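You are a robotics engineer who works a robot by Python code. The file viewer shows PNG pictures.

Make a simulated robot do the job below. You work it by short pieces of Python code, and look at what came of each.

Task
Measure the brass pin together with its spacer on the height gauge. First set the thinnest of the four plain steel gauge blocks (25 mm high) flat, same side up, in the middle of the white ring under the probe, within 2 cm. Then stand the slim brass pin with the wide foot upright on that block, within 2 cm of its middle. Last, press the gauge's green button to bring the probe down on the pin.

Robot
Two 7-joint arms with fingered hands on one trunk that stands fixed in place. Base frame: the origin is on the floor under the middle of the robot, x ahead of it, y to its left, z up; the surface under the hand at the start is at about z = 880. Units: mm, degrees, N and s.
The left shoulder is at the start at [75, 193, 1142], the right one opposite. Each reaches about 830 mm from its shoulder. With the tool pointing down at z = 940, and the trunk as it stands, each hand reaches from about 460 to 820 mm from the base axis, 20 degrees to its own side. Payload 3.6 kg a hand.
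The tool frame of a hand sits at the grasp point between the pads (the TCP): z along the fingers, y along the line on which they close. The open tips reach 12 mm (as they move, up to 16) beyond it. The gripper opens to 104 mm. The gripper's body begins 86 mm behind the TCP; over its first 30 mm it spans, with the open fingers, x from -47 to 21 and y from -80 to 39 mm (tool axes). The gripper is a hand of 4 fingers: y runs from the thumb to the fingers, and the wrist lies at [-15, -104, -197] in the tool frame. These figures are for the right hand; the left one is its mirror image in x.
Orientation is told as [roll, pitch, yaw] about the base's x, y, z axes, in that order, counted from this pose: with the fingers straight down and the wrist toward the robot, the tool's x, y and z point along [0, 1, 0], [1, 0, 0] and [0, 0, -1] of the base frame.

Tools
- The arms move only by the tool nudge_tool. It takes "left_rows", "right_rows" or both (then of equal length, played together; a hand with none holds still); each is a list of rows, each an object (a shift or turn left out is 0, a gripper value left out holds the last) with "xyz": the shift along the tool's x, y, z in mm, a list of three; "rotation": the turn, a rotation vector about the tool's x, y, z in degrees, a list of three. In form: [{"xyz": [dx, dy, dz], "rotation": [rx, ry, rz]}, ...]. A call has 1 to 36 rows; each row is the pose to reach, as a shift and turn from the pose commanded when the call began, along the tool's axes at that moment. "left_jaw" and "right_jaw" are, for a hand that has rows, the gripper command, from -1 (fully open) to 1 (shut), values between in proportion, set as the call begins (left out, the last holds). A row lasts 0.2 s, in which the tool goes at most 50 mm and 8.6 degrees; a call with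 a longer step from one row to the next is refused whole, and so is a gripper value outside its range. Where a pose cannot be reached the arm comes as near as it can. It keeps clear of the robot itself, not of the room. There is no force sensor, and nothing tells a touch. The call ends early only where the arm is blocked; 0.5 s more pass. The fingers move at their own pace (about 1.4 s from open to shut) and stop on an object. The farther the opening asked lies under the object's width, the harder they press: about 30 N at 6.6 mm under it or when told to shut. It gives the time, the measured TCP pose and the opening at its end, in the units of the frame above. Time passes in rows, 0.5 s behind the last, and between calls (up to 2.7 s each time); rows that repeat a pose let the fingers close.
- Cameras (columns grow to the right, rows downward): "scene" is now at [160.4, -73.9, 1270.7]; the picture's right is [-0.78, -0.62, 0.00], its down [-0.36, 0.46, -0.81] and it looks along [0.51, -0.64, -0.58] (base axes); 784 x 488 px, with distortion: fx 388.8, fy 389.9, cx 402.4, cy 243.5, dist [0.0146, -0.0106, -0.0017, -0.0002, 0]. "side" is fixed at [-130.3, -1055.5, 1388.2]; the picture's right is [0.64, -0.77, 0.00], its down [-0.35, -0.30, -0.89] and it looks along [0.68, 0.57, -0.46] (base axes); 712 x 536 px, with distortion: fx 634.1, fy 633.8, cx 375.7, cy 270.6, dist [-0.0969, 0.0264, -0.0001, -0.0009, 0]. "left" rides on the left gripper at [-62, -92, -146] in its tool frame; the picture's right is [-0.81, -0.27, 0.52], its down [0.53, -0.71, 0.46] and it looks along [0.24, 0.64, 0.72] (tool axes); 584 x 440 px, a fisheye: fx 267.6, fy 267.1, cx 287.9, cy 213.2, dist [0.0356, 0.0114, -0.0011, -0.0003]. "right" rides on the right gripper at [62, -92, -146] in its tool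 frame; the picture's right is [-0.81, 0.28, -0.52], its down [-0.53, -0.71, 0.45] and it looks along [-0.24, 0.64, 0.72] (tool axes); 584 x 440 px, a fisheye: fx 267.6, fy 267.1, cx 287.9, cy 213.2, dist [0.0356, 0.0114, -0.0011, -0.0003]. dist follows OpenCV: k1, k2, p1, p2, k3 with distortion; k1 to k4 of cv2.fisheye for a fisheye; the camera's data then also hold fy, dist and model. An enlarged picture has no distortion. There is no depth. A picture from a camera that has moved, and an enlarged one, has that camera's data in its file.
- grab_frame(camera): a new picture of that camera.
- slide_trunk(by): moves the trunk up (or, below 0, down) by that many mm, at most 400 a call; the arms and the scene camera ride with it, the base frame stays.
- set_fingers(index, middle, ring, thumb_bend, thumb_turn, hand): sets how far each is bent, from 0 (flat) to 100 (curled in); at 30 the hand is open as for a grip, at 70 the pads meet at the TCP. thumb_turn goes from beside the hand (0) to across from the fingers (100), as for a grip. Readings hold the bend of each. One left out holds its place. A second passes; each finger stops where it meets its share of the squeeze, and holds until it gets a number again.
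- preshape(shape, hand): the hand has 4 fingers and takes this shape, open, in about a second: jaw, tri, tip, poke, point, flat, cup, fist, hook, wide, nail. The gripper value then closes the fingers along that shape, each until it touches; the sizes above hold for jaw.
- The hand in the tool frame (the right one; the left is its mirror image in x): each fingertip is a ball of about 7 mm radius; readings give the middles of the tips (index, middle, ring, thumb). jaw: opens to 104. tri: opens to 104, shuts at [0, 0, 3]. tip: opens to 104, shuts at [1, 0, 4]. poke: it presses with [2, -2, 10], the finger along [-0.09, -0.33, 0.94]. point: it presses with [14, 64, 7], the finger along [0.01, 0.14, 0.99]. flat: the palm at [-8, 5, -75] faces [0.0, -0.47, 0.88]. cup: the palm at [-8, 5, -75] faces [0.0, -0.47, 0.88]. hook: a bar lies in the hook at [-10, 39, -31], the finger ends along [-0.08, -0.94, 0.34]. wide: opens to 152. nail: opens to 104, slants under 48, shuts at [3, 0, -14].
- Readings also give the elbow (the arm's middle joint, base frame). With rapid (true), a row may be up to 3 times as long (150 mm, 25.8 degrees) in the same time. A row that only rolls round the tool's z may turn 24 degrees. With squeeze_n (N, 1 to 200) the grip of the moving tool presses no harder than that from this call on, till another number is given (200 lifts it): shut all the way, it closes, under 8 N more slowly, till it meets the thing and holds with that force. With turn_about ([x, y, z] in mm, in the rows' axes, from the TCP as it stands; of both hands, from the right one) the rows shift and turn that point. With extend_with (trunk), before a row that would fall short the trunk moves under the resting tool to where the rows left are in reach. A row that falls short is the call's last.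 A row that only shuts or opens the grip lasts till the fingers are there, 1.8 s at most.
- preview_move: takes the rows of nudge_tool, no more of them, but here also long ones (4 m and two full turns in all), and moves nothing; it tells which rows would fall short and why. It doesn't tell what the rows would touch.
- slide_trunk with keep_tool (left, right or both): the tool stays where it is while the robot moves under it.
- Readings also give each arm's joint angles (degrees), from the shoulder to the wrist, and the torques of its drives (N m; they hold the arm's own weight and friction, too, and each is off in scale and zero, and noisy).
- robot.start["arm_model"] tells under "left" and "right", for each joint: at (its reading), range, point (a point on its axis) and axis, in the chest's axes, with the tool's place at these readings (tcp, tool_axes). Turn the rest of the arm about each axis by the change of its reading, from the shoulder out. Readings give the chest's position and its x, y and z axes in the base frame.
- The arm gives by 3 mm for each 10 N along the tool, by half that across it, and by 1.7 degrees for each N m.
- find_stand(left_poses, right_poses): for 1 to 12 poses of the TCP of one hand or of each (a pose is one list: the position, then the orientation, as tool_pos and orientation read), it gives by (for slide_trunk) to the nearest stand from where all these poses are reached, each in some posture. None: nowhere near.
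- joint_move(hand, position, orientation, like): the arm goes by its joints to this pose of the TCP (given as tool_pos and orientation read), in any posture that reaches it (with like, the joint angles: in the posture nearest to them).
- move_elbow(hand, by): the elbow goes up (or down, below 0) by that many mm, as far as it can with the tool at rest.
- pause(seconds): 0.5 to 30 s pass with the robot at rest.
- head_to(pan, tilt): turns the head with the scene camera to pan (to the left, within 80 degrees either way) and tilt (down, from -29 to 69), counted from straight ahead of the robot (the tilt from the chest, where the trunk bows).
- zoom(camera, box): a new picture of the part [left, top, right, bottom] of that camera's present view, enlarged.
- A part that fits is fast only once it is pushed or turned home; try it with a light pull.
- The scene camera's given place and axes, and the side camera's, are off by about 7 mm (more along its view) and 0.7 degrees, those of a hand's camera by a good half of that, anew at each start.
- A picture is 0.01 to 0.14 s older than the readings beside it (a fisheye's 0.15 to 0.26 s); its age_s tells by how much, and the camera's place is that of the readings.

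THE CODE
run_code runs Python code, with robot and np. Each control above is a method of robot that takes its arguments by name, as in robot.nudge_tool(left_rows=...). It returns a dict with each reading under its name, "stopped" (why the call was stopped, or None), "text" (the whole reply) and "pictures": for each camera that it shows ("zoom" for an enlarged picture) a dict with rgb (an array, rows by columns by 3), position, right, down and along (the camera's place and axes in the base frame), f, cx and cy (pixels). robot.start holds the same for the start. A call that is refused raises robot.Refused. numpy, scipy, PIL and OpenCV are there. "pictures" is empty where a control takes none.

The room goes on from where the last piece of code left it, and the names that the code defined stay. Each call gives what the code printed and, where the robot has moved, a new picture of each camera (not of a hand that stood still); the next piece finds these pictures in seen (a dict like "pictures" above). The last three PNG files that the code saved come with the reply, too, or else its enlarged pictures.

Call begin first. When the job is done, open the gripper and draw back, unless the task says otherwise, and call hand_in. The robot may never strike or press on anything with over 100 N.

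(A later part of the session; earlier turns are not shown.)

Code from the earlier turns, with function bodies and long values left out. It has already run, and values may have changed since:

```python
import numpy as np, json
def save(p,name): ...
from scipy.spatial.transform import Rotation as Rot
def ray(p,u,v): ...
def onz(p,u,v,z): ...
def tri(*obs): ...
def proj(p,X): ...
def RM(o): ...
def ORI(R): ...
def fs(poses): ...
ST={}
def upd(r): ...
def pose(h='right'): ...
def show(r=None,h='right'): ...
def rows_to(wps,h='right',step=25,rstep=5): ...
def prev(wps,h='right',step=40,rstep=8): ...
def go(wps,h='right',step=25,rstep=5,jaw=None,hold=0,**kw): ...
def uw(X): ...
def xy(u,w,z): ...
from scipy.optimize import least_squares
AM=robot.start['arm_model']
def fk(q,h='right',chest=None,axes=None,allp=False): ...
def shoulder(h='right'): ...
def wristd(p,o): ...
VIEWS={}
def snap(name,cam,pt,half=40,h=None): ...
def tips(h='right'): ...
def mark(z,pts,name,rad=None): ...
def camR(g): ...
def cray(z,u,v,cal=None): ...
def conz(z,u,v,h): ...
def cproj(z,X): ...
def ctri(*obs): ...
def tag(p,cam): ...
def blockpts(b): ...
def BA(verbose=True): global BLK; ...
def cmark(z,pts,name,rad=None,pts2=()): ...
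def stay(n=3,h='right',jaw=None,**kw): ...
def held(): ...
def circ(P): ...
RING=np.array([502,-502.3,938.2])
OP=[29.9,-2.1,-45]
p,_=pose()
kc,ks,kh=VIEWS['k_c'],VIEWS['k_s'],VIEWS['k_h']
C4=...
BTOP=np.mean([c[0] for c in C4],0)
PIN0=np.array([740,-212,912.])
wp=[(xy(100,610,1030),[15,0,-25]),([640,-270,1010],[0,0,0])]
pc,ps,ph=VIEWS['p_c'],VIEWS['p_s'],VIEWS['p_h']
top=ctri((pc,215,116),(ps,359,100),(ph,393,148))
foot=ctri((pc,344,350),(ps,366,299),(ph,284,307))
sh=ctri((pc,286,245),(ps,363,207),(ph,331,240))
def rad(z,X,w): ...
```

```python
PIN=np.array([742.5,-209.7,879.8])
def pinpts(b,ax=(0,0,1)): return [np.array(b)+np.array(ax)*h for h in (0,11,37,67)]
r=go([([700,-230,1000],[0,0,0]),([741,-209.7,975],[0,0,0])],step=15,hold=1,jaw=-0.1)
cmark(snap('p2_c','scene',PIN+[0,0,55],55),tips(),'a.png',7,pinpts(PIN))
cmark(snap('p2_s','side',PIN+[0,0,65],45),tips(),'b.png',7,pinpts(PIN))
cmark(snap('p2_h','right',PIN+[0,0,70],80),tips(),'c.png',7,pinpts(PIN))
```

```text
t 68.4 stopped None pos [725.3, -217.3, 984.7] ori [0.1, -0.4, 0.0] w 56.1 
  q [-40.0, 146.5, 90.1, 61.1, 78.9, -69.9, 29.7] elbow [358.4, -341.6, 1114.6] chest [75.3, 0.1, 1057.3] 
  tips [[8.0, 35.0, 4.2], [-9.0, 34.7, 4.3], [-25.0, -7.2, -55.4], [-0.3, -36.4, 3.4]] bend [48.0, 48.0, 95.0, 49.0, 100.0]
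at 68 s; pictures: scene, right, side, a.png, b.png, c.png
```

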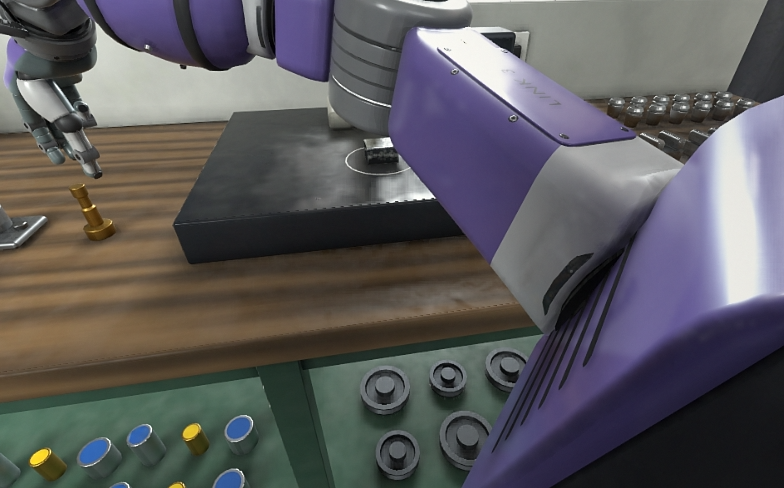

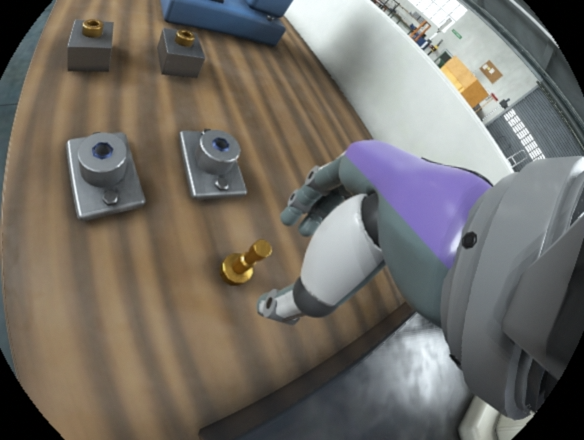

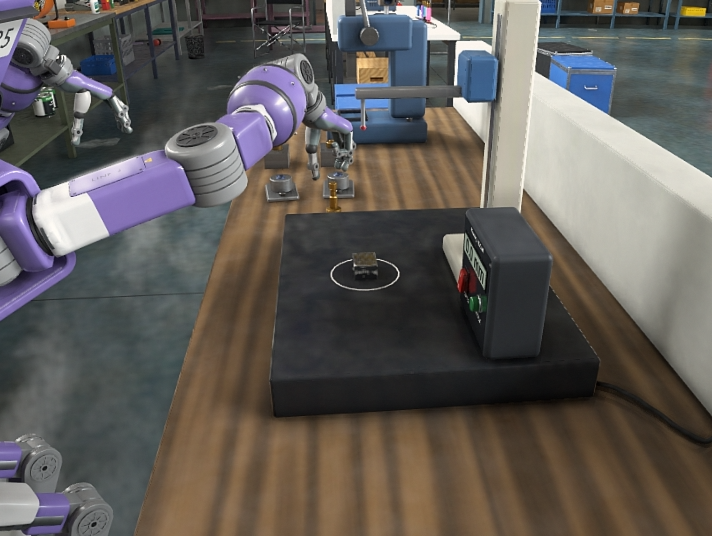

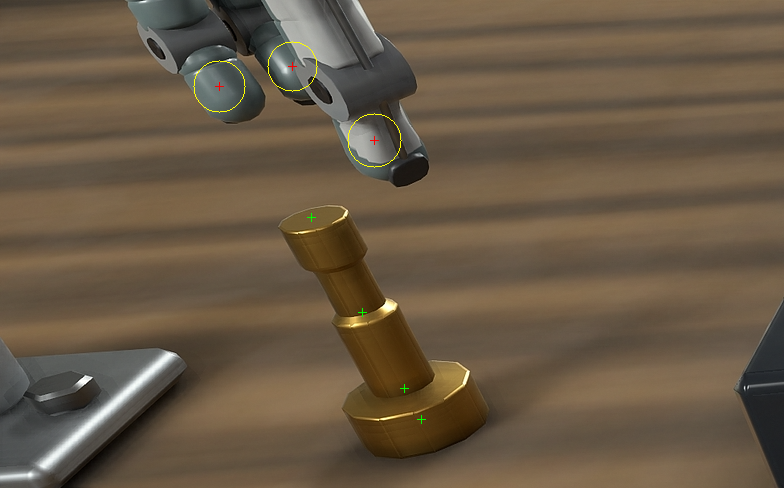

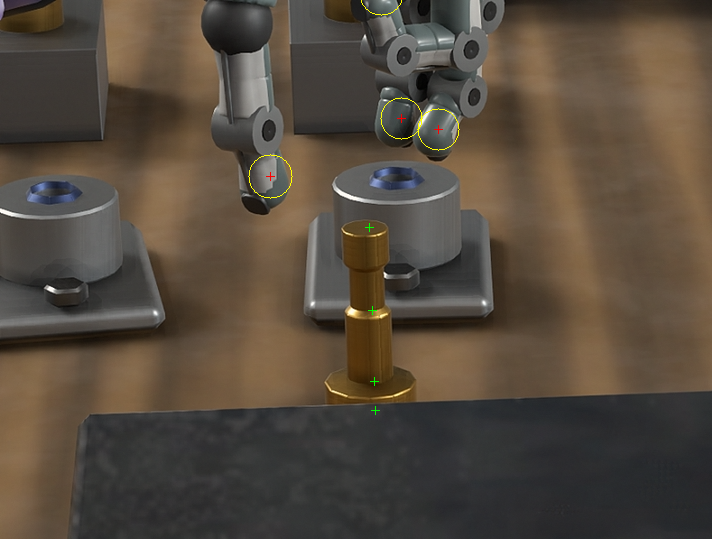

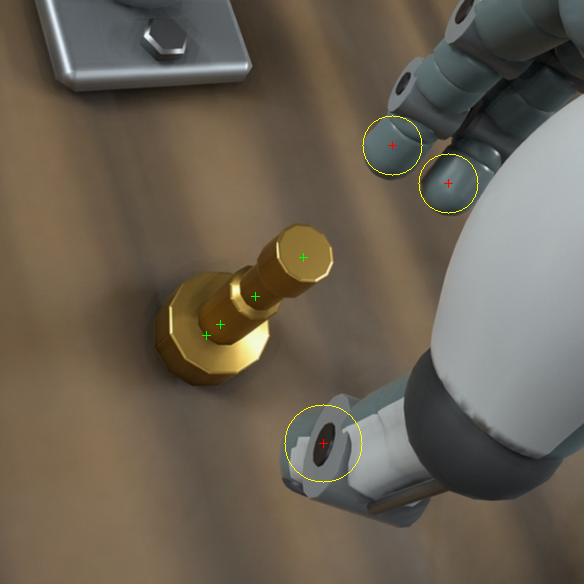

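```python
print(r['text'][:600])
LIM=np.array(AM['right']['range'])
def ik(p,o,q0,elz=None,wq=0.02):
    R=RM(o) if np.ndim(o)==1 else o
    def f(q):
        P,RR,pts=fk(q,allp=True)
        e=[P-p,np.degrees(Rot.from_matrix(R.T@RR).as_rotvec())*4,(q-q0)*wq]
        if elz is not None: e.append([(pts[3][2]-elz)*0.3])
        return np.concatenate(e)
    s=least_squares(f,np.clip(q0,LIM[:,0]+1.1,LIM[:,1]-1.1),bounds=(LIM[:,0]+1,LIM[:,1]-1)); P,RR,pts=fk(s.x,allp=True)
    return s.x.round(1),round(float(np.linalg.norm(s.fun[:6])),1),pts[3].round()
for nm,p,o in (('pin',[741,-210,912],[0,0,0]),('pinhi',[741,-210,990],[0,0,0]),('mid',[620,-330,1010],[0,0,-20]),('ring',[501,-502,995],[0,0,-45]),('front',xy(0,580,1030),[0,0,-45]),('front2',xy(-60,600,1030),[0,-15,-45])):
    for ez in (1000,1050,1100):
        print(nm,ez,*ik(np.array(p,float),o,np.array([120,50,-60,70,70,-80,50.]),ez))
```

```text
time: 68.4
left_tool_pos: [479.2, 199.7, 1039.1]
left_orientation: [0.1, 0.0, 0.0]
left_gripper_width: 103.5
left_shape: jaw
left_bend: [30.0, 30.0, 30.0, 30.0, 97.0]
left_fingertips: [[-6.1, 57.3, 3.1], [11.2, 58.5, 4.6], [27.7, 60.4, -0.3], [-0.3, -58.4, 2.5]]
left_joint angles: [118.7, 49.7, -39.3, 121.9, 73.1, -115.3, 56.1]
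left_joint torques: [10.56, 0.29, 6.67, -1.95, -0.47, 0.69, 0.03]
left_elbow: [309.5, 417.7, 1042.0]
right_tool_pos: [725.3, -217.3, 984.7]
right_orientation: [0.1, -0.4, 0.0]
right_gripper_width: 56.1
right_shape: tri
right_bend: [48.0, 48.0, 95.0, 49.0, 100.0]
right_f
pin 1000 [112.6  24.9 -45.6  59.7  43.9 -80.7  20.6] 0.0 [ 381. -305. 1000.]
pin 1050 [124.8  31.1 -74.5  59.7  64.5 -69.8  28.7] 0.0 [ 373. -330. 1050.]
pin 1100 [ 137.9   31.5 -101.9   59.6   83.   -58.3   32.5] 0.0 [ 367. -331. 1100.]
pinhi 1000 [114.    4.1  -0.9  54.1   3.7 -95.2  -1.7] 2.2 [ 402. -214. 1012.]
pinhi 1050 [122.4  21.7 -44.5  52.5  45.1 -86.3  17. ] 0.0 [ 390. -289. 1050.]
pinhi 1100 [135.2  28.  -78.5  52.5  71.8 -74.1  24.6] 0.0 [ 375. -314. 1100.]
mid 1000 [ 108.8   41.6  -28.9   88.9   40.  -109.9   33.8] 0.0 [ 331. -389. 1000.]
mid 1050 [122.   52.  -53.7  88.9  56.7 -98.8  44. ] 0.0 [ 303. -424. 1050.]
mid 1100 [140.3  56.5 -81.2  88.9  68.8 -87.8  49.6] 0.0 [ 280. -437. 1100.]
ring 1000 [  90.1   69.1  -14.6   99.3   47.1 -110.3   44.9] 0.0 [ 204. -481. 1000.]
ring 1050 [115.2  79.8 -50.4  99.3  59.7 -99.5  53.1] 0.0 [ 171. -496. 1050.]
ring 1100 [ 169.    81.1 -111.7   99.1   67.4  -91.3   57.2] 0.9 [ 154. -497. 1090.]
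front 1000 [ 103.6   85.7  -28.4  124.9   72.2 -114.    69.3] 8.9 [ 135. -503. 1056.]
front 1050 [ 132.5   85.9  -58.   124.2   73.5 -114.    70.5] 2.7 [ 136. -502. 1067.]
front 1100 [ 169.    85.4  -96.   123.7   75.3 -112.3   71.8] 1.7 [ 133. -501. 1081.]
front2 1000 [ 169.   101.4  -92.4  134.5   59.7 -106.8   60.5] 2.2 [  68. -504. 1022.]
front2 1050 [ 137.1  102.   -64.5  134.2   63.  -101.3   64.1] 0.0 [  51. -503. 1050.]
front2 1100 [103.5 109.6 -38.  134.2  67.6 -90.1  69.3] 0.0 [  19. -492. 1100.]
at 68 s; pictures: none, as the robot has not moved
```

```python
wp=[([700,-230,1005],[0,0,0]),([640,-270,1020],[0,0,0]),(xy(100,600,1040),[12,0,-25]),(xy(-10,610,1040),[20,0,-45])]
r=prev(wp)
if 'every row' in r['text']:
    r=go(wp,step=20,rstep=4,hold=1)
```

```text
every row is in reach
right fingertips at the last pose, as now bent (base frame): [[454.0, -457.0, 1040.0], [443.0, -468.0, 1035.0], [388.0, -463.0, 1085.0], [398.0, -412.0, 1039.0]]
t 73.0 stopped None pos [421.9, -439.8, 1040.8] ori [19.8, 0.3, -44.9] w 56.0 
  q [-19.7, 82.7, 95.8, 119.7, 78.9, -96.1, 68.5] elbow [78.8, -505.6, 1044.9] chest [74.6, 0.7, 1058.1] 
  tips [[8.0, 35.0, 4.2], [-9.0, 34.7, 4.3], [-25.0, -7.2, -55.4], [-0.3, -36.4, 3.4]] bend [48.0, 48.0, 95.0, 49.0, 100.0]
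at 73 s; pictures: scene, right, side
```

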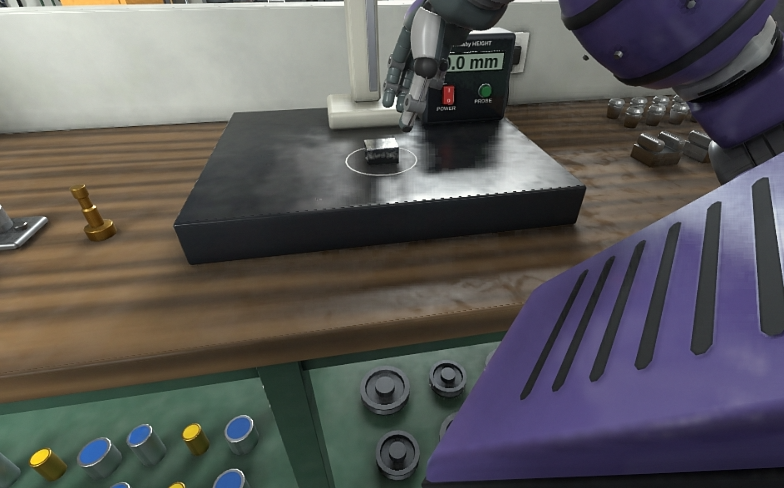

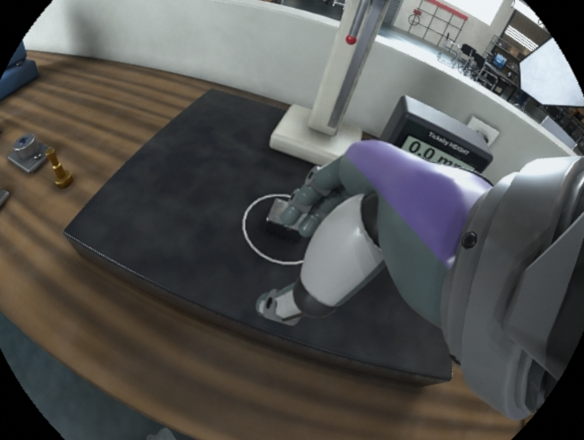

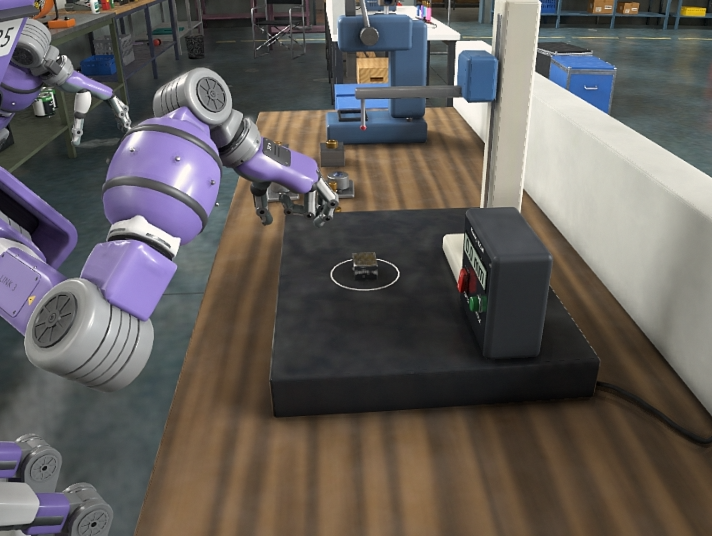

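```python
q0=np.array(ST['right_joint angles']); p,R=pose()
for q1 in (110,125,140):
    qq=np.array([q1,95,76-q1,120,79,-96,68.])
    for ez in (1030,1045):
        s,err,el=ik(p,R,qq,ez,wq=0.1)
        path=np.array([fk(q0+(s-q0)*t)[0] for t in np.linspace(0,1,21)])
        print(s,err,el,'dev',np.abs(path-p).max(0).round(),'zmin',path[:,2].min().round())
```

```text
[151.9  97.9 -76.7 119.6  79.5 -94.5  68.3] 1.0 [  74. -505. 1046.] dev [26. 42. 20.] zmin 1040.0
[138.4  98.4 -64.7 119.5  80.6 -92.5  68.7] 0.3 [  69. -504. 1054.] dev [28. 44. 17.] zmin 1040.0
[157.5  97.8 -81.7 119.6  79.  -95.3  68.2] 0.9 [  77. -505. 1043.] dev [26. 41. 21.] zmin 1040.0
[143.   98.1 -68.8 119.5  80.2 -93.3  68.6] 0.3 [  71. -505. 1051.] dev [27. 43. 18.] zmin 1039.0
[163.8  97.7 -87.4 119.6  78.5 -96.2  68. ] 0.8 [  80. -505. 1040.] dev [25. 40. 22.] zmin 1040.0
[148.5  97.9 -73.6 119.5  79.7 -94.2  68.5] 0.2 [  74. -505. 1048.] dev [27. 42. 19.] zmin 1040.0
at 73 s; pictures: none, as the robot has not moved
```

```python
r=upd(robot.joint_move(hand='right',position=[float(x) for x in p],orientation=[20,0,-45],like=[135,98.4,-62,119.5,80.6,-92.5,68.7])); show()
wp=[(xy(100,620,1030),[12,0,-25]),([640,-270,1015],[0,0,0]),([741,-209.7,985],[0,0,0])]
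r=prev(wp+[([741,-209.7,912],[0,0,0])])
```

```text
t 78.1 stopped None pos [421.5, -439.1, 1042.3] ori [19.7, -0.2, -45.2] w 56.0 
  q [-54.0, 80.5, 126.7, 119.9, 81.4, -90.6, 69.6] elbow [61.7, -502.8, 1061.5] chest [75.4, -0.8, 1056.5] 
  tips [[8.0, 35.0, 4.2], [-9.0, 34.7, 4.3], [-25.0, -7.2, -55.4], [-0.3, -36.4, 3.4]] bend [48.0, 48.0, 95.0, 49.0, 100.0]
right hand would fall short: row 12, 13, 14 (row 12: joint 2 at its end (1 is at the shoulder); short by 20.0 mm and 0.0 degrees; another posture of the arm reaches the last pose; with extend_with the robot looks for a place from which the rows are in reach)
right fingertips at the last pose, as now bent (base frame): [[776.0, -200.0, 908.0], [776.0, -217.0, 908.0], [734.0, -234.0, 967.0], [705.0, -209.0, 909.0]]
at 78 s; pictures: scene, side
```

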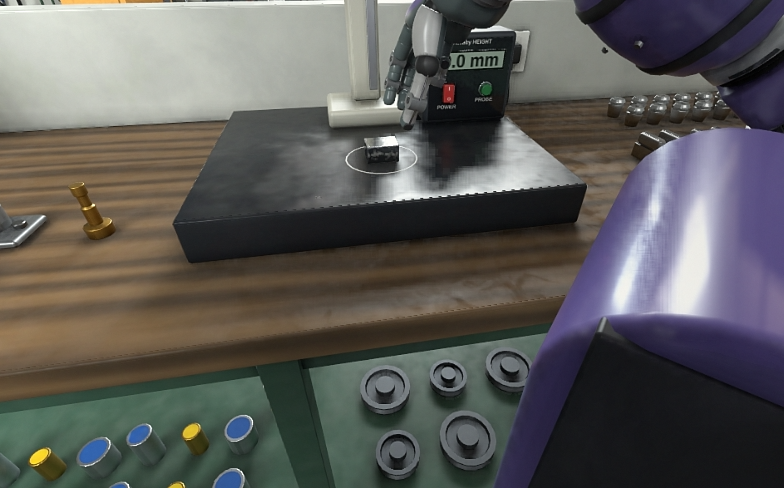

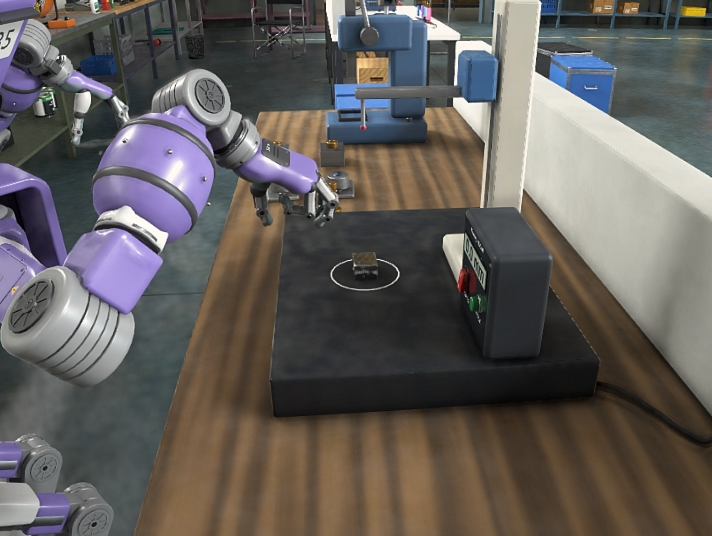

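```python
q0=np.array(ST['right_joint angles']); p,R=pose()
for P,o in ((p,[20,0,-45]),(p+[0,-10,10],[30,0,-45])):
  for ez in (1070,1090,1110):
    s,err,el=ik(P,o,np.array([100,110,-35,120,85,-70,65.]),ez,wq=0.02)
    F=[fk(q0+(s-q0)*t,allp=True) for t in np.linspace(0,1,21)]
    path=np.array([f[0] for f in F])
    print(s,err,el,'uw range',uw(path).min(0).round(),uw(path).max(0).round())
```

```text
[117.6 100.7 -46.1 119.9  82.9 -88.6  69.9] 0.0 [  58. -504. 1070.] uw range [ -14.  593. 1030.] [  58.  610. 1053.]
[103.3 104.3 -35.2 119.9  85.4 -83.5  70.4] 0.0 [  44. -500. 1090.] uw range [ -14.  589. 1029.] [  70.  610. 1052.]
[ 94.4 108.3 -29.8 119.9  87.9 -78.6  70.7] 0.0 [  33. -494. 1110.] uw range [ -14.  583. 1028.] [  83.  610. 1050.]
[120.1 107.4 -50.9 118.3  88.9 -76.5  68.8] 0.0 [  22. -498. 1070.] uw range [ -20.  588. 1033.] [  79.  616. 1070.]
[109.5 110.5 -44.1 118.3  91.5 -71.6  68.8] 0.0 [  11. -493. 1090.] uw range [ -19.  582. 1032.] [  92.  615. 1066.]
[101.5 113.9 -39.7 118.3  94.1 -66.7  68.5] 0.0 [ 1.00e+00 -4.86e+02  1.11e+03] uw range [ -19.  577. 1030.] [ 104.  616. 1063.]
at 78 s; pictures: none, as the robot has not moved
```

```python
try:
    r=upd(robot.joint_move(hand='right',position=[float(x) for x in p],orientation=[20,0,-45],like=[94.4,108.3,-29.8,119.9,87.9,-78.6,70.7])); show(); print(r['text'][-400:])
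except robot.Refused as e: print('refused',e)
r=prev(wp+[([741,-209.7,912],[0,0,0])])
```

```text
t 82.9 stopped None pos [421.4, -439.0, 1042.1] ori [20.0, 0.2, -44.9] w 56.0 
  q [91.5, 109.7, -27.9, 119.4, 89.2, -76.9, 70.3] elbow [32.9, -491.2, 1117.1] chest [74.7, 1.1, 1055.0] 
  tips [[8.0, 35.0, 4.2], [-9.0, 34.7, 4.3], [-25.0, -7.2, -55.4], [-0.3, -36.4, 3.4]] bend [48.0, 48.0, 95.0, 49.0, 100.0]
, [-25.0, -7.2, -55.4], [-0.3, -36.4, 3.4]]
right_joint angles: [91.5, 109.7, -27.9, 119.4, 89.2, -76.9, 70.3]
right_joint torques: [4.24, 7.03, 4.48, -2.66, -0.41, 0.4, 0.03]
right_elbow: [32.9, -491.2, 1117.1]
trunk travel left (down, up): [-272.0, 264.0]
chest position: [74.7, 1.1, 1055.0]
chest axes: [[0.8122, 0.0, -0.5833], [0.0, 1.0, 0.0], [0.5833, 0.0, 0.8122]]
head pan, tilt: [-54.9, 36.1]
every row is in reach
right fingertips at the last pose, as now bent (base frame): [[777.0, -203.0, 908.0], [777.0, -220.0, 908.0], [735.0, -236.0, 967.0], [706.0, -211.0, 909.0]]
at 83 s; pictures: scene, side
```

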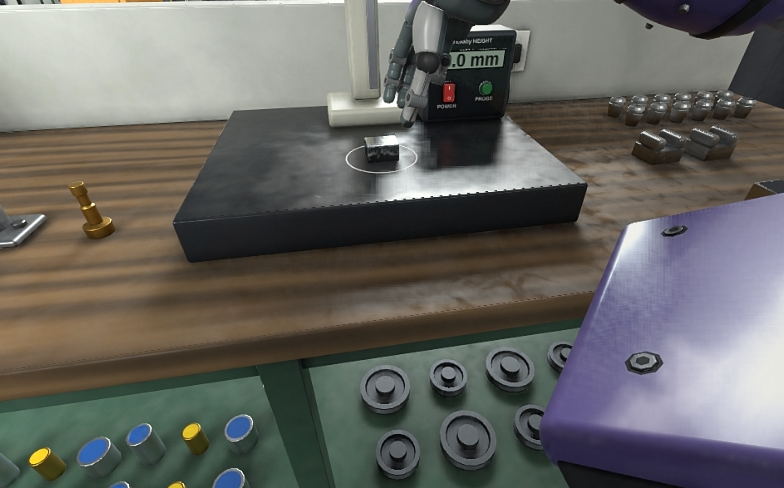

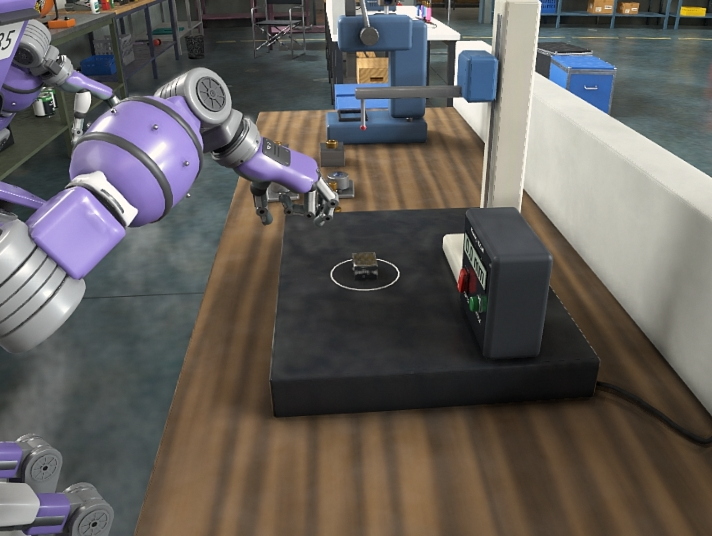

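```python
r=upd(robot.move_elbow(hand='right',by=-50)); show()
r=go(wp[:1],step=20,rstep=4,hold=1)
```

```text
t 84.2 stopped None pos [421.4, -439.0, 1042.0] ori [20.0, 0.2, -44.9] w 56.0 
  q [118.4, 100.3, -46.2, 119.4, 83.0, -89.2, 69.4] elbow [57.9, -501.9, 1069.7] chest [75.0, 1.0, 1054.9] 
  tips [[8.0, 35.0, 4.2], [-9.0, 34.7, 4.3], [-25.0, -7.2, -55.4], [-0.3, -36.4, 3.4]] bend [48.0, 48.0, 95.0, 49.0, 100.0]
t 85.9 stopped None pos [509.2, -369.0, 1030.2] ori [12.0, -0.1, -24.9] w 56.0 
  q [116.2, 76.6, -44.9, 110.3, 74.9, -94.7, 56.0] elbow [188.3, -491.5, 1050.7] chest [74.4, -1.0, 1058.2] 
  tips [[8.0, 35.0, 4.2], [-9.0, 34.7, 4.3], [-25.0, -7.2, -55.4], [-0.3, -36.4, 3.4]] bend [48.0, 48.0, 95.0, 49.0, 100.0]
at 86 s; pictures: scene, right, side
```

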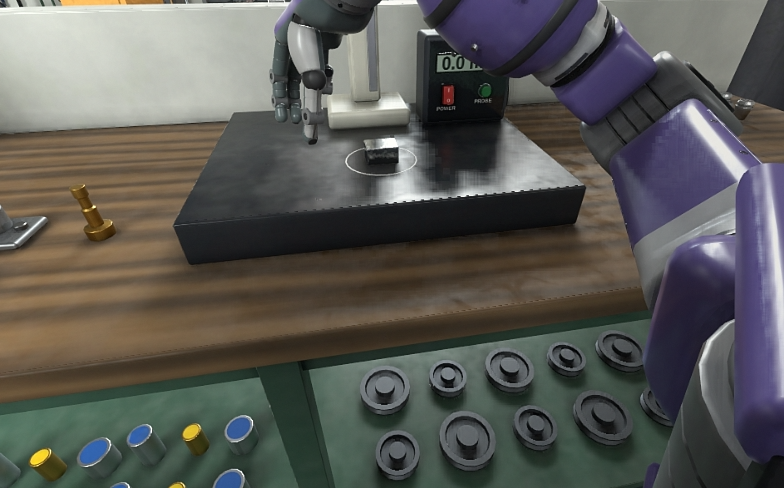

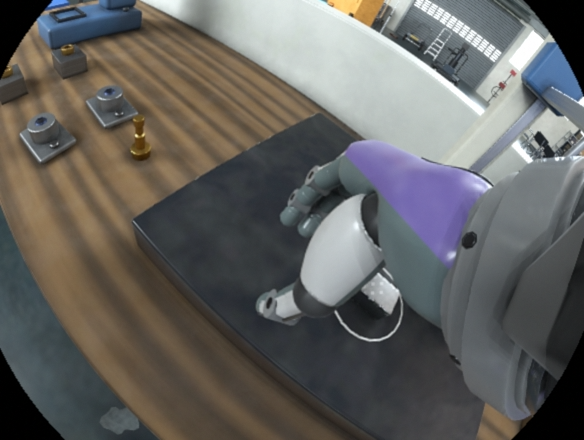

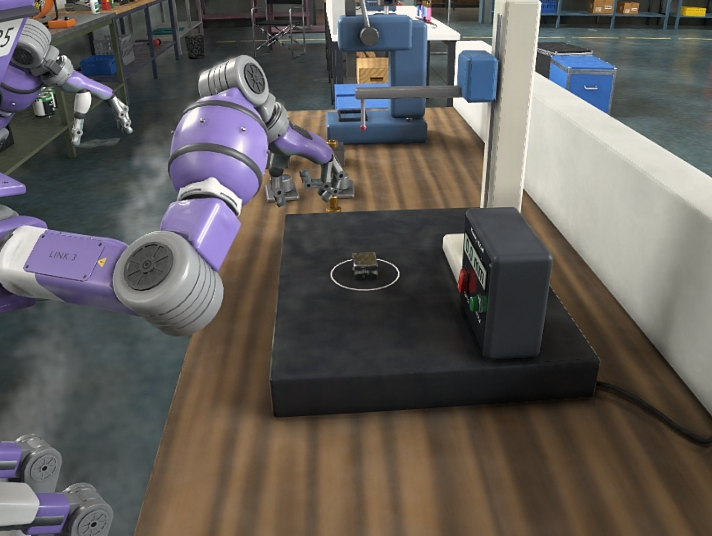

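```python
r=go(wp[1:],step=18,rstep=4,hold=1)
cmark(snap('p2_c','scene',PIN+[0,0,55],55),tips(),'a.png',7,pinpts(PIN))
cmark(snap('p2_s','side',PIN+[0,0,65],45),tips(),'b.png',7,pinpts(PIN))
cmark(snap('p2_h','right',PIN+[0,0,70],80),tips(),'c.png',7,pinpts(PIN))
```

```text
t 89.8 stopped None pos [740.8, -208.8, 985.9] ori [0.0, 0.0, -0.3] w 56.0 
  q [128.4, 25.7, -61.2, 52.8, 58.4, -80.8, 22.1] elbow [382.8, -305.4, 1069.6] chest [77.2, -0.5, 1054.4] 
  tips [[8.0, 35.0, 4.2], [-9.0, 34.7, 4.3], [-25.0, -7.2, -55.4], [-0.3, -36.4, 3.4]] bend [48.0, 48.0, 95.0, 49.0, 100.0]
at 90 s; pictures: scene, right, side, a.png, b.png, c.png
```

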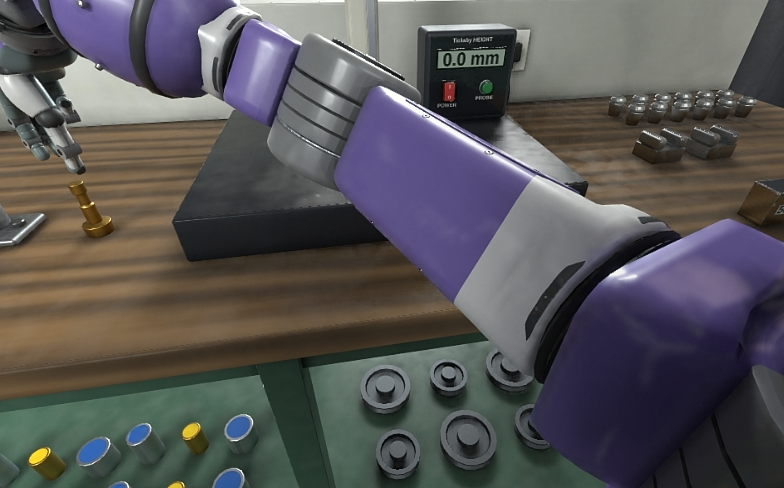

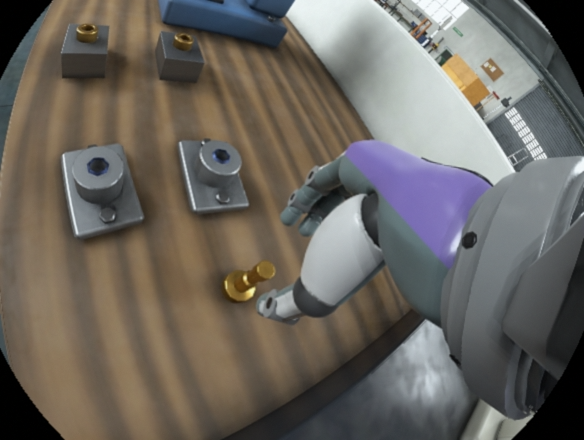

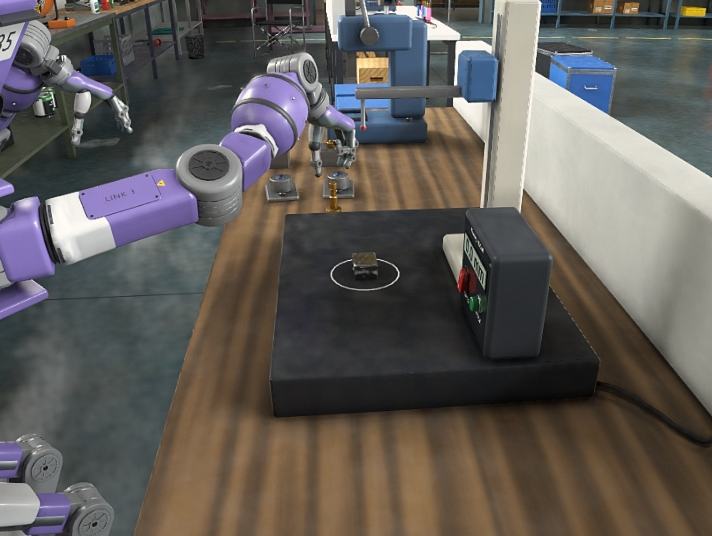

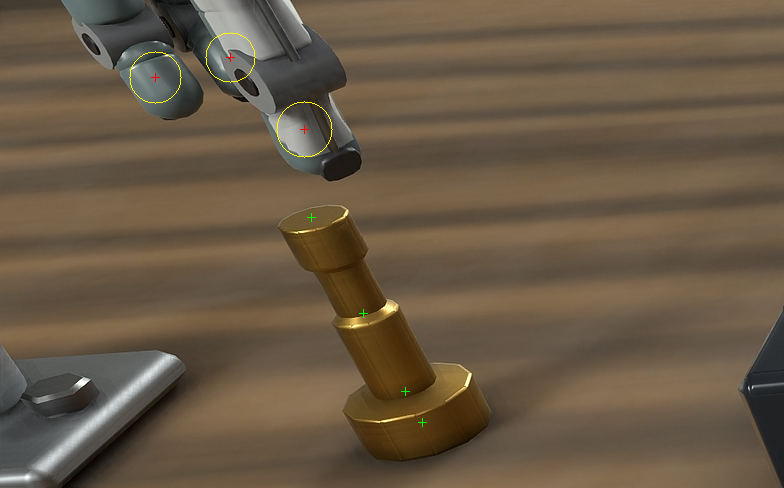

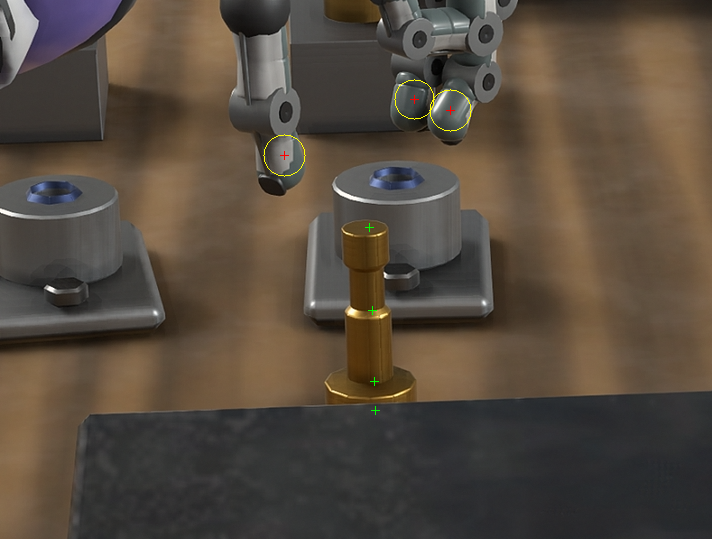

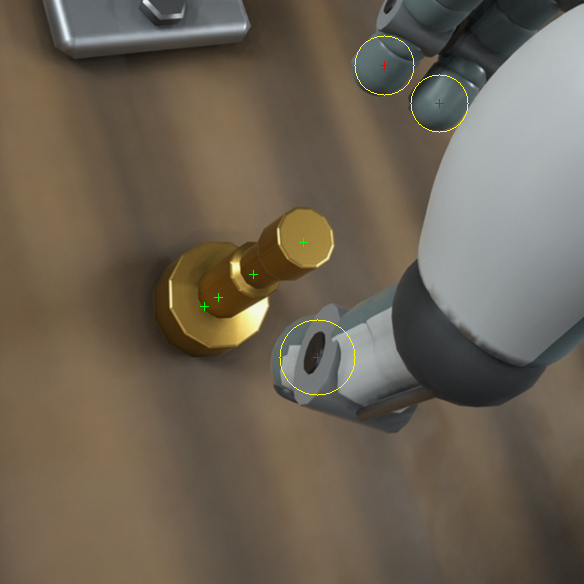

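```python
PIN=np.array([742.8,-209.5,879.8])
r=go([([741.3,-209.5,950],[0,0,0])],step=10,hold=1)
r=go([([741.3,-209.5,913],[0,0,0])],step=8,hold=1)
cmark(snap('p3_c','scene',PIN+[0,0,40],50),tips(),'a.png',7,pinpts(PIN))
cmark(snap('p3_s','side',PIN+[0,0,50],40),tips(),'b.png',7,pinpts(PIN))
cmark(snap('p3_h','right',PIN+[0,0,40],80),tips(),'c.png',7,pinpts(PIN))
```

```text
t 91.1 stopped None pos [742.1, -210.2, 949.3] ori [0.1, 0.0, 0.2] w 56.0 
  q [123.9, 27.5, -61.0, 56.4, 57.2, -78.1, 23.3] elbow [382.4, -316.7, 1043.7] chest [77.3, -0.4, 1054.4] 
  tips [[8.0, 35.0, 4.2], [-9.0, 34.7, 4.3], [-25.0, -7.2, -55.4], [-0.3, -36.4, 3.4]] bend [48.0, 48.0, 95.0, 49.0, 100.0]
t 92.5 stopped None pos [742.6, -209.7, 913.3] ori [0.1, 0.0, 0.2] w 56.0 
  q [119.7, 28.8, -61.1, 59.2, 55.6, -75.4, 25.0] elbow [377.8, -320.4, 1024.4] chest [77.4, -0.4, 1054.3] 
  tips [[8.0, 35.0, 4.2], [-9.0, 34.7, 4.3], [-25.0, -7.2, -55.4], [-0.3, -36.4, 3.4]] bend [48.0, 48.0, 95.0, 49.0, 100.0]
at 92 s; pictures: scene, right, side, a.png, b.png, c.png
```

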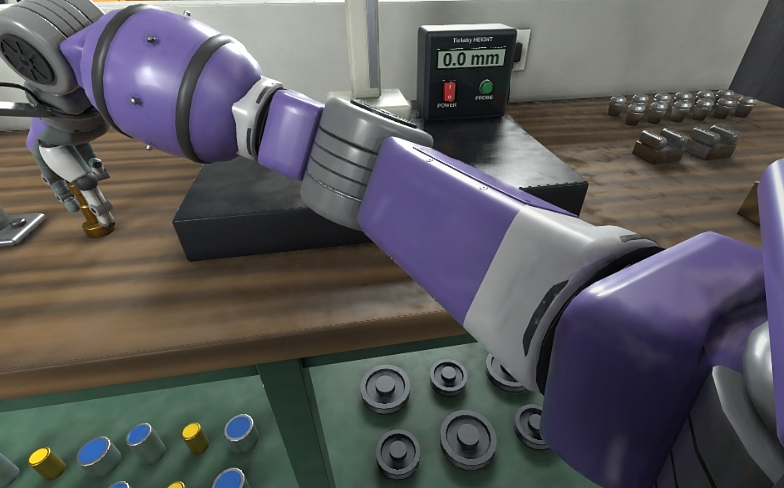

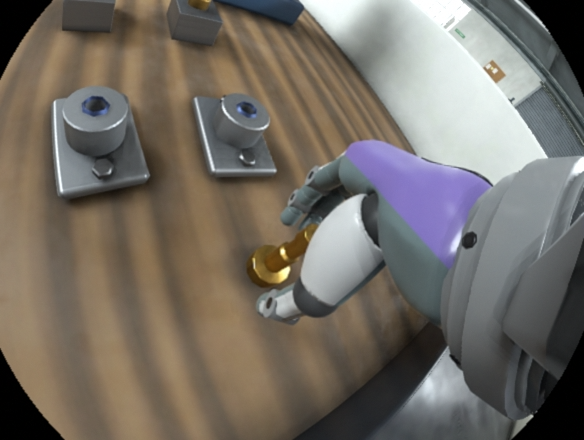

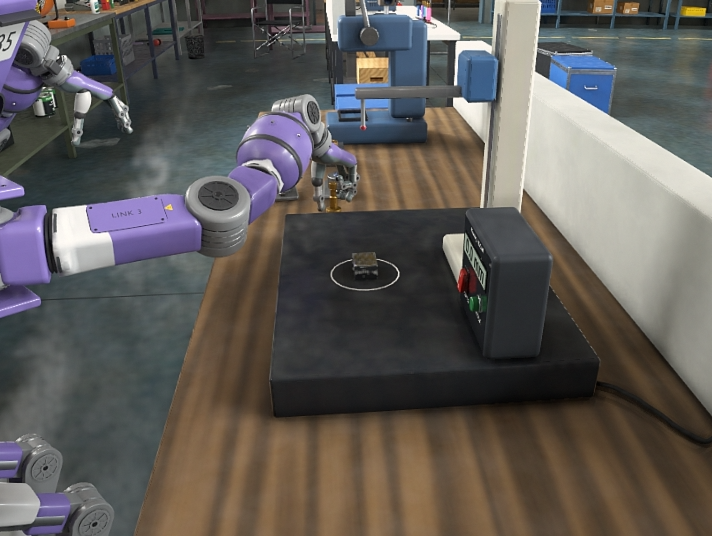

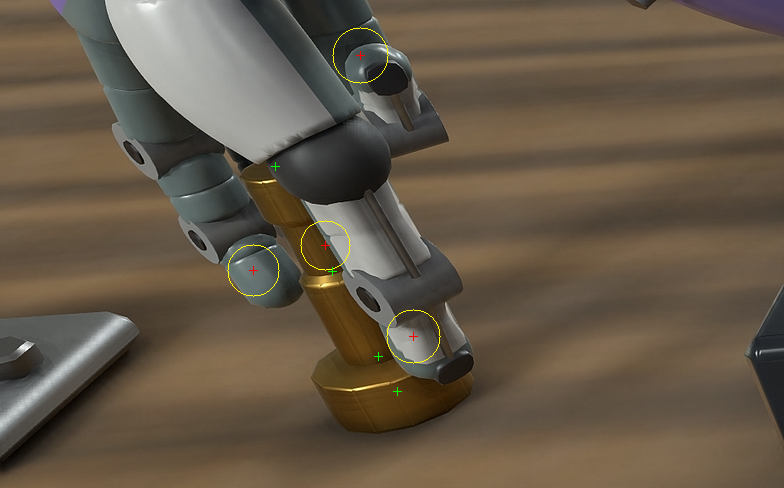

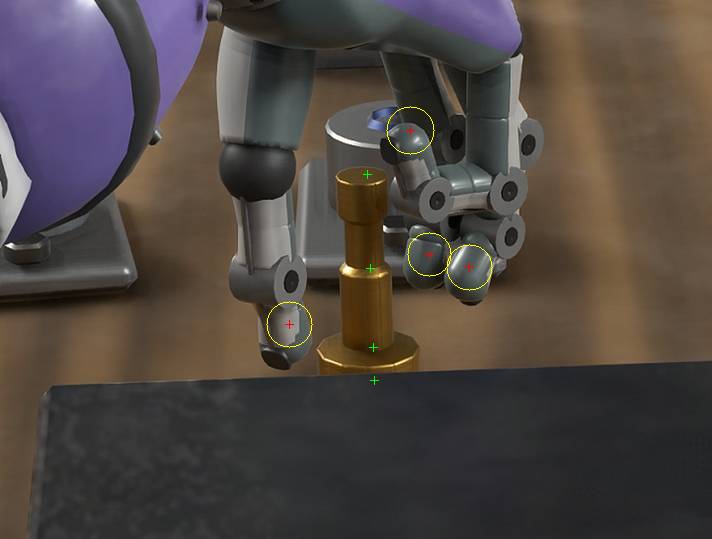

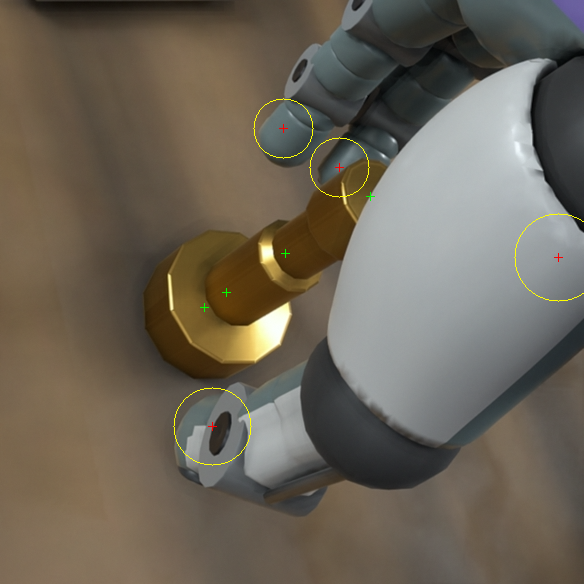

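```python
r=go([([741.5,-209.3,913],[0,0,0])],step=8,hold=3,jaw=0.5)
cmark(snap('p3_c','scene',PIN+[0,0,40],50),tips(),'a.png',7,pinpts(PIN))
cmark(snap('p3_s','side',PIN+[0,0,50],40),tips(),'b.png',7,pinpts(PIN))
cmark(snap('p3_h','right',PIN+[0,0,30],60),tips(),'c.png',7,pinpts(PIN))
print(tips())
```

```text
t 93.7 stopped None pos [739.5, -210.0, 913.3] ori [0.0, 0.0, -0.3] w 27.6 
  q [119.5, 29.0, -61.2, 59.9, 55.3, -75.7, 25.9] elbow [378.0, -320.7, 1025.0] chest [77.2, -0.4, 1054.4] 
  tips [[8.9, 19.2, 3.1], [-8.7, 17.9, 2.0], [-25.5, -6.7, -59.2], [0.6, -15.4, 1.8]] bend [61.0, 62.0, 97.0, 60.0, 100.0]
[[ 758.74633689 -201.2006525   910.2       ]
 [ 757.35420175 -218.7936045   911.3       ]
 [ 732.66657476 -235.46456949  972.5       ]
 [ 724.10335268 -209.31937438  911.5       ]]
at 94 s; pictures: scene, right, side, a.png, b.png, c.png
```

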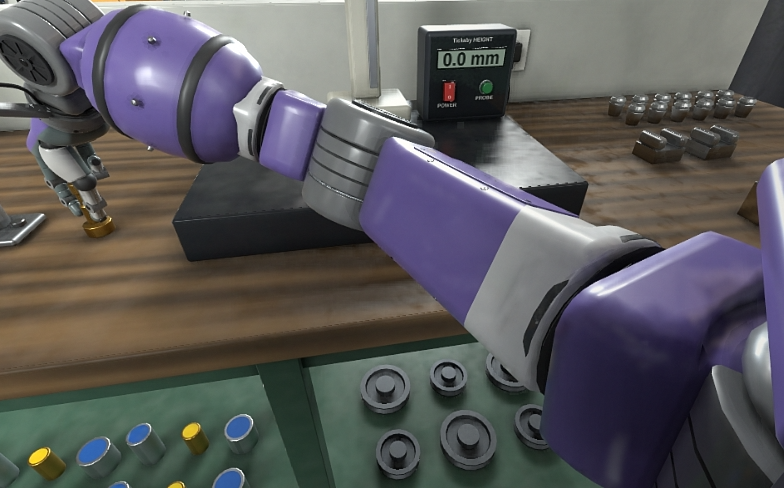

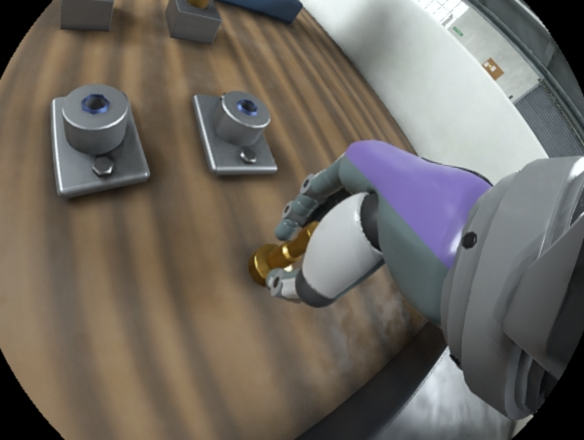

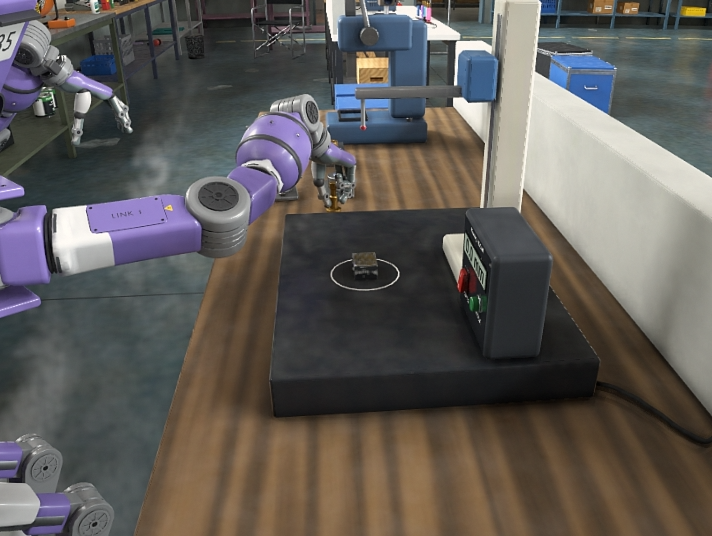

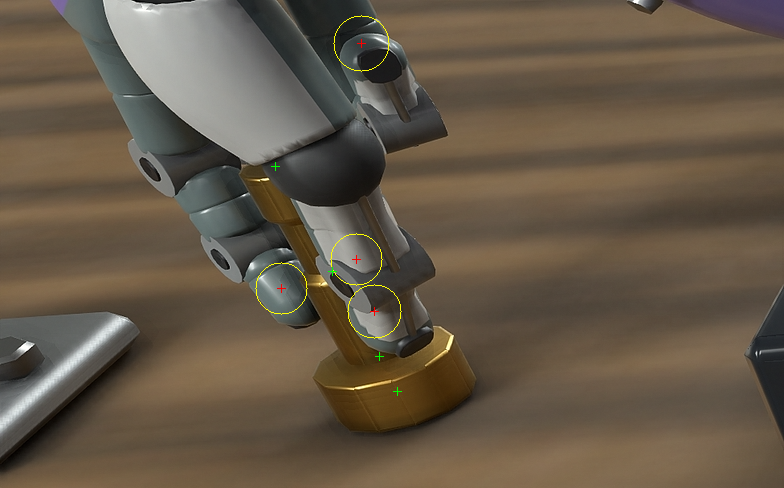

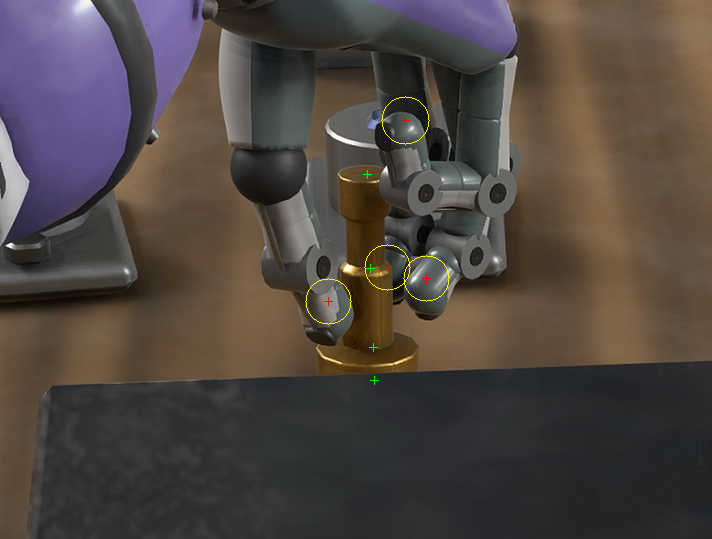

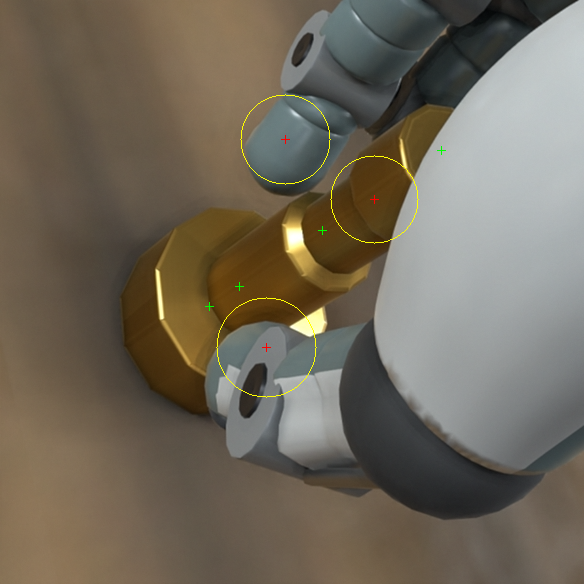

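```python
r=upd(robot.pause(seconds=1.0)); show()
cmark(snap('p3_c','scene',PIN+[0,0,40],50),tips(),'a.png',7,pinpts(PIN))
cmark(snap('p3_s','side',PIN+[0,0,50],40),tips(),'b.png',7,pinpts(PIN))
cmark(snap('p3_h','right',PIN+[0,0,30],60),tips(),'c.png',7,pinpts(PIN))
print(tips())
```

```text
t 94.7 stopped None pos [739.8, -209.9, 913.2] ori [0.0, 0.0, -0.3] w 26.5 
  q [119.6, 29.0, -61.2, 59.8, 55.3, -75.7, 25.9] elbow [378.0, -320.7, 1025.0] chest [77.3, -0.3, 1054.3] 
  tips [[9.8, 19.9, 4.2], [-9.0, 19.3, 3.4], [-25.6, -5.7, -61.4], [-0.4, -20.1, 1.1]] bend [60.0, 61.0, 99.0, 60.0, 100.0]
[[ 759.75103966 -200.20433002  909.        ]
 [ 759.05261177 -219.00093073  909.8       ]
 [ 733.96603746 -235.46980409  974.6       ]
 [ 719.69818114 -210.19475164  912.1       ]]
at 95 s; pictures: scene, side, a.png, b.png, c.png
```

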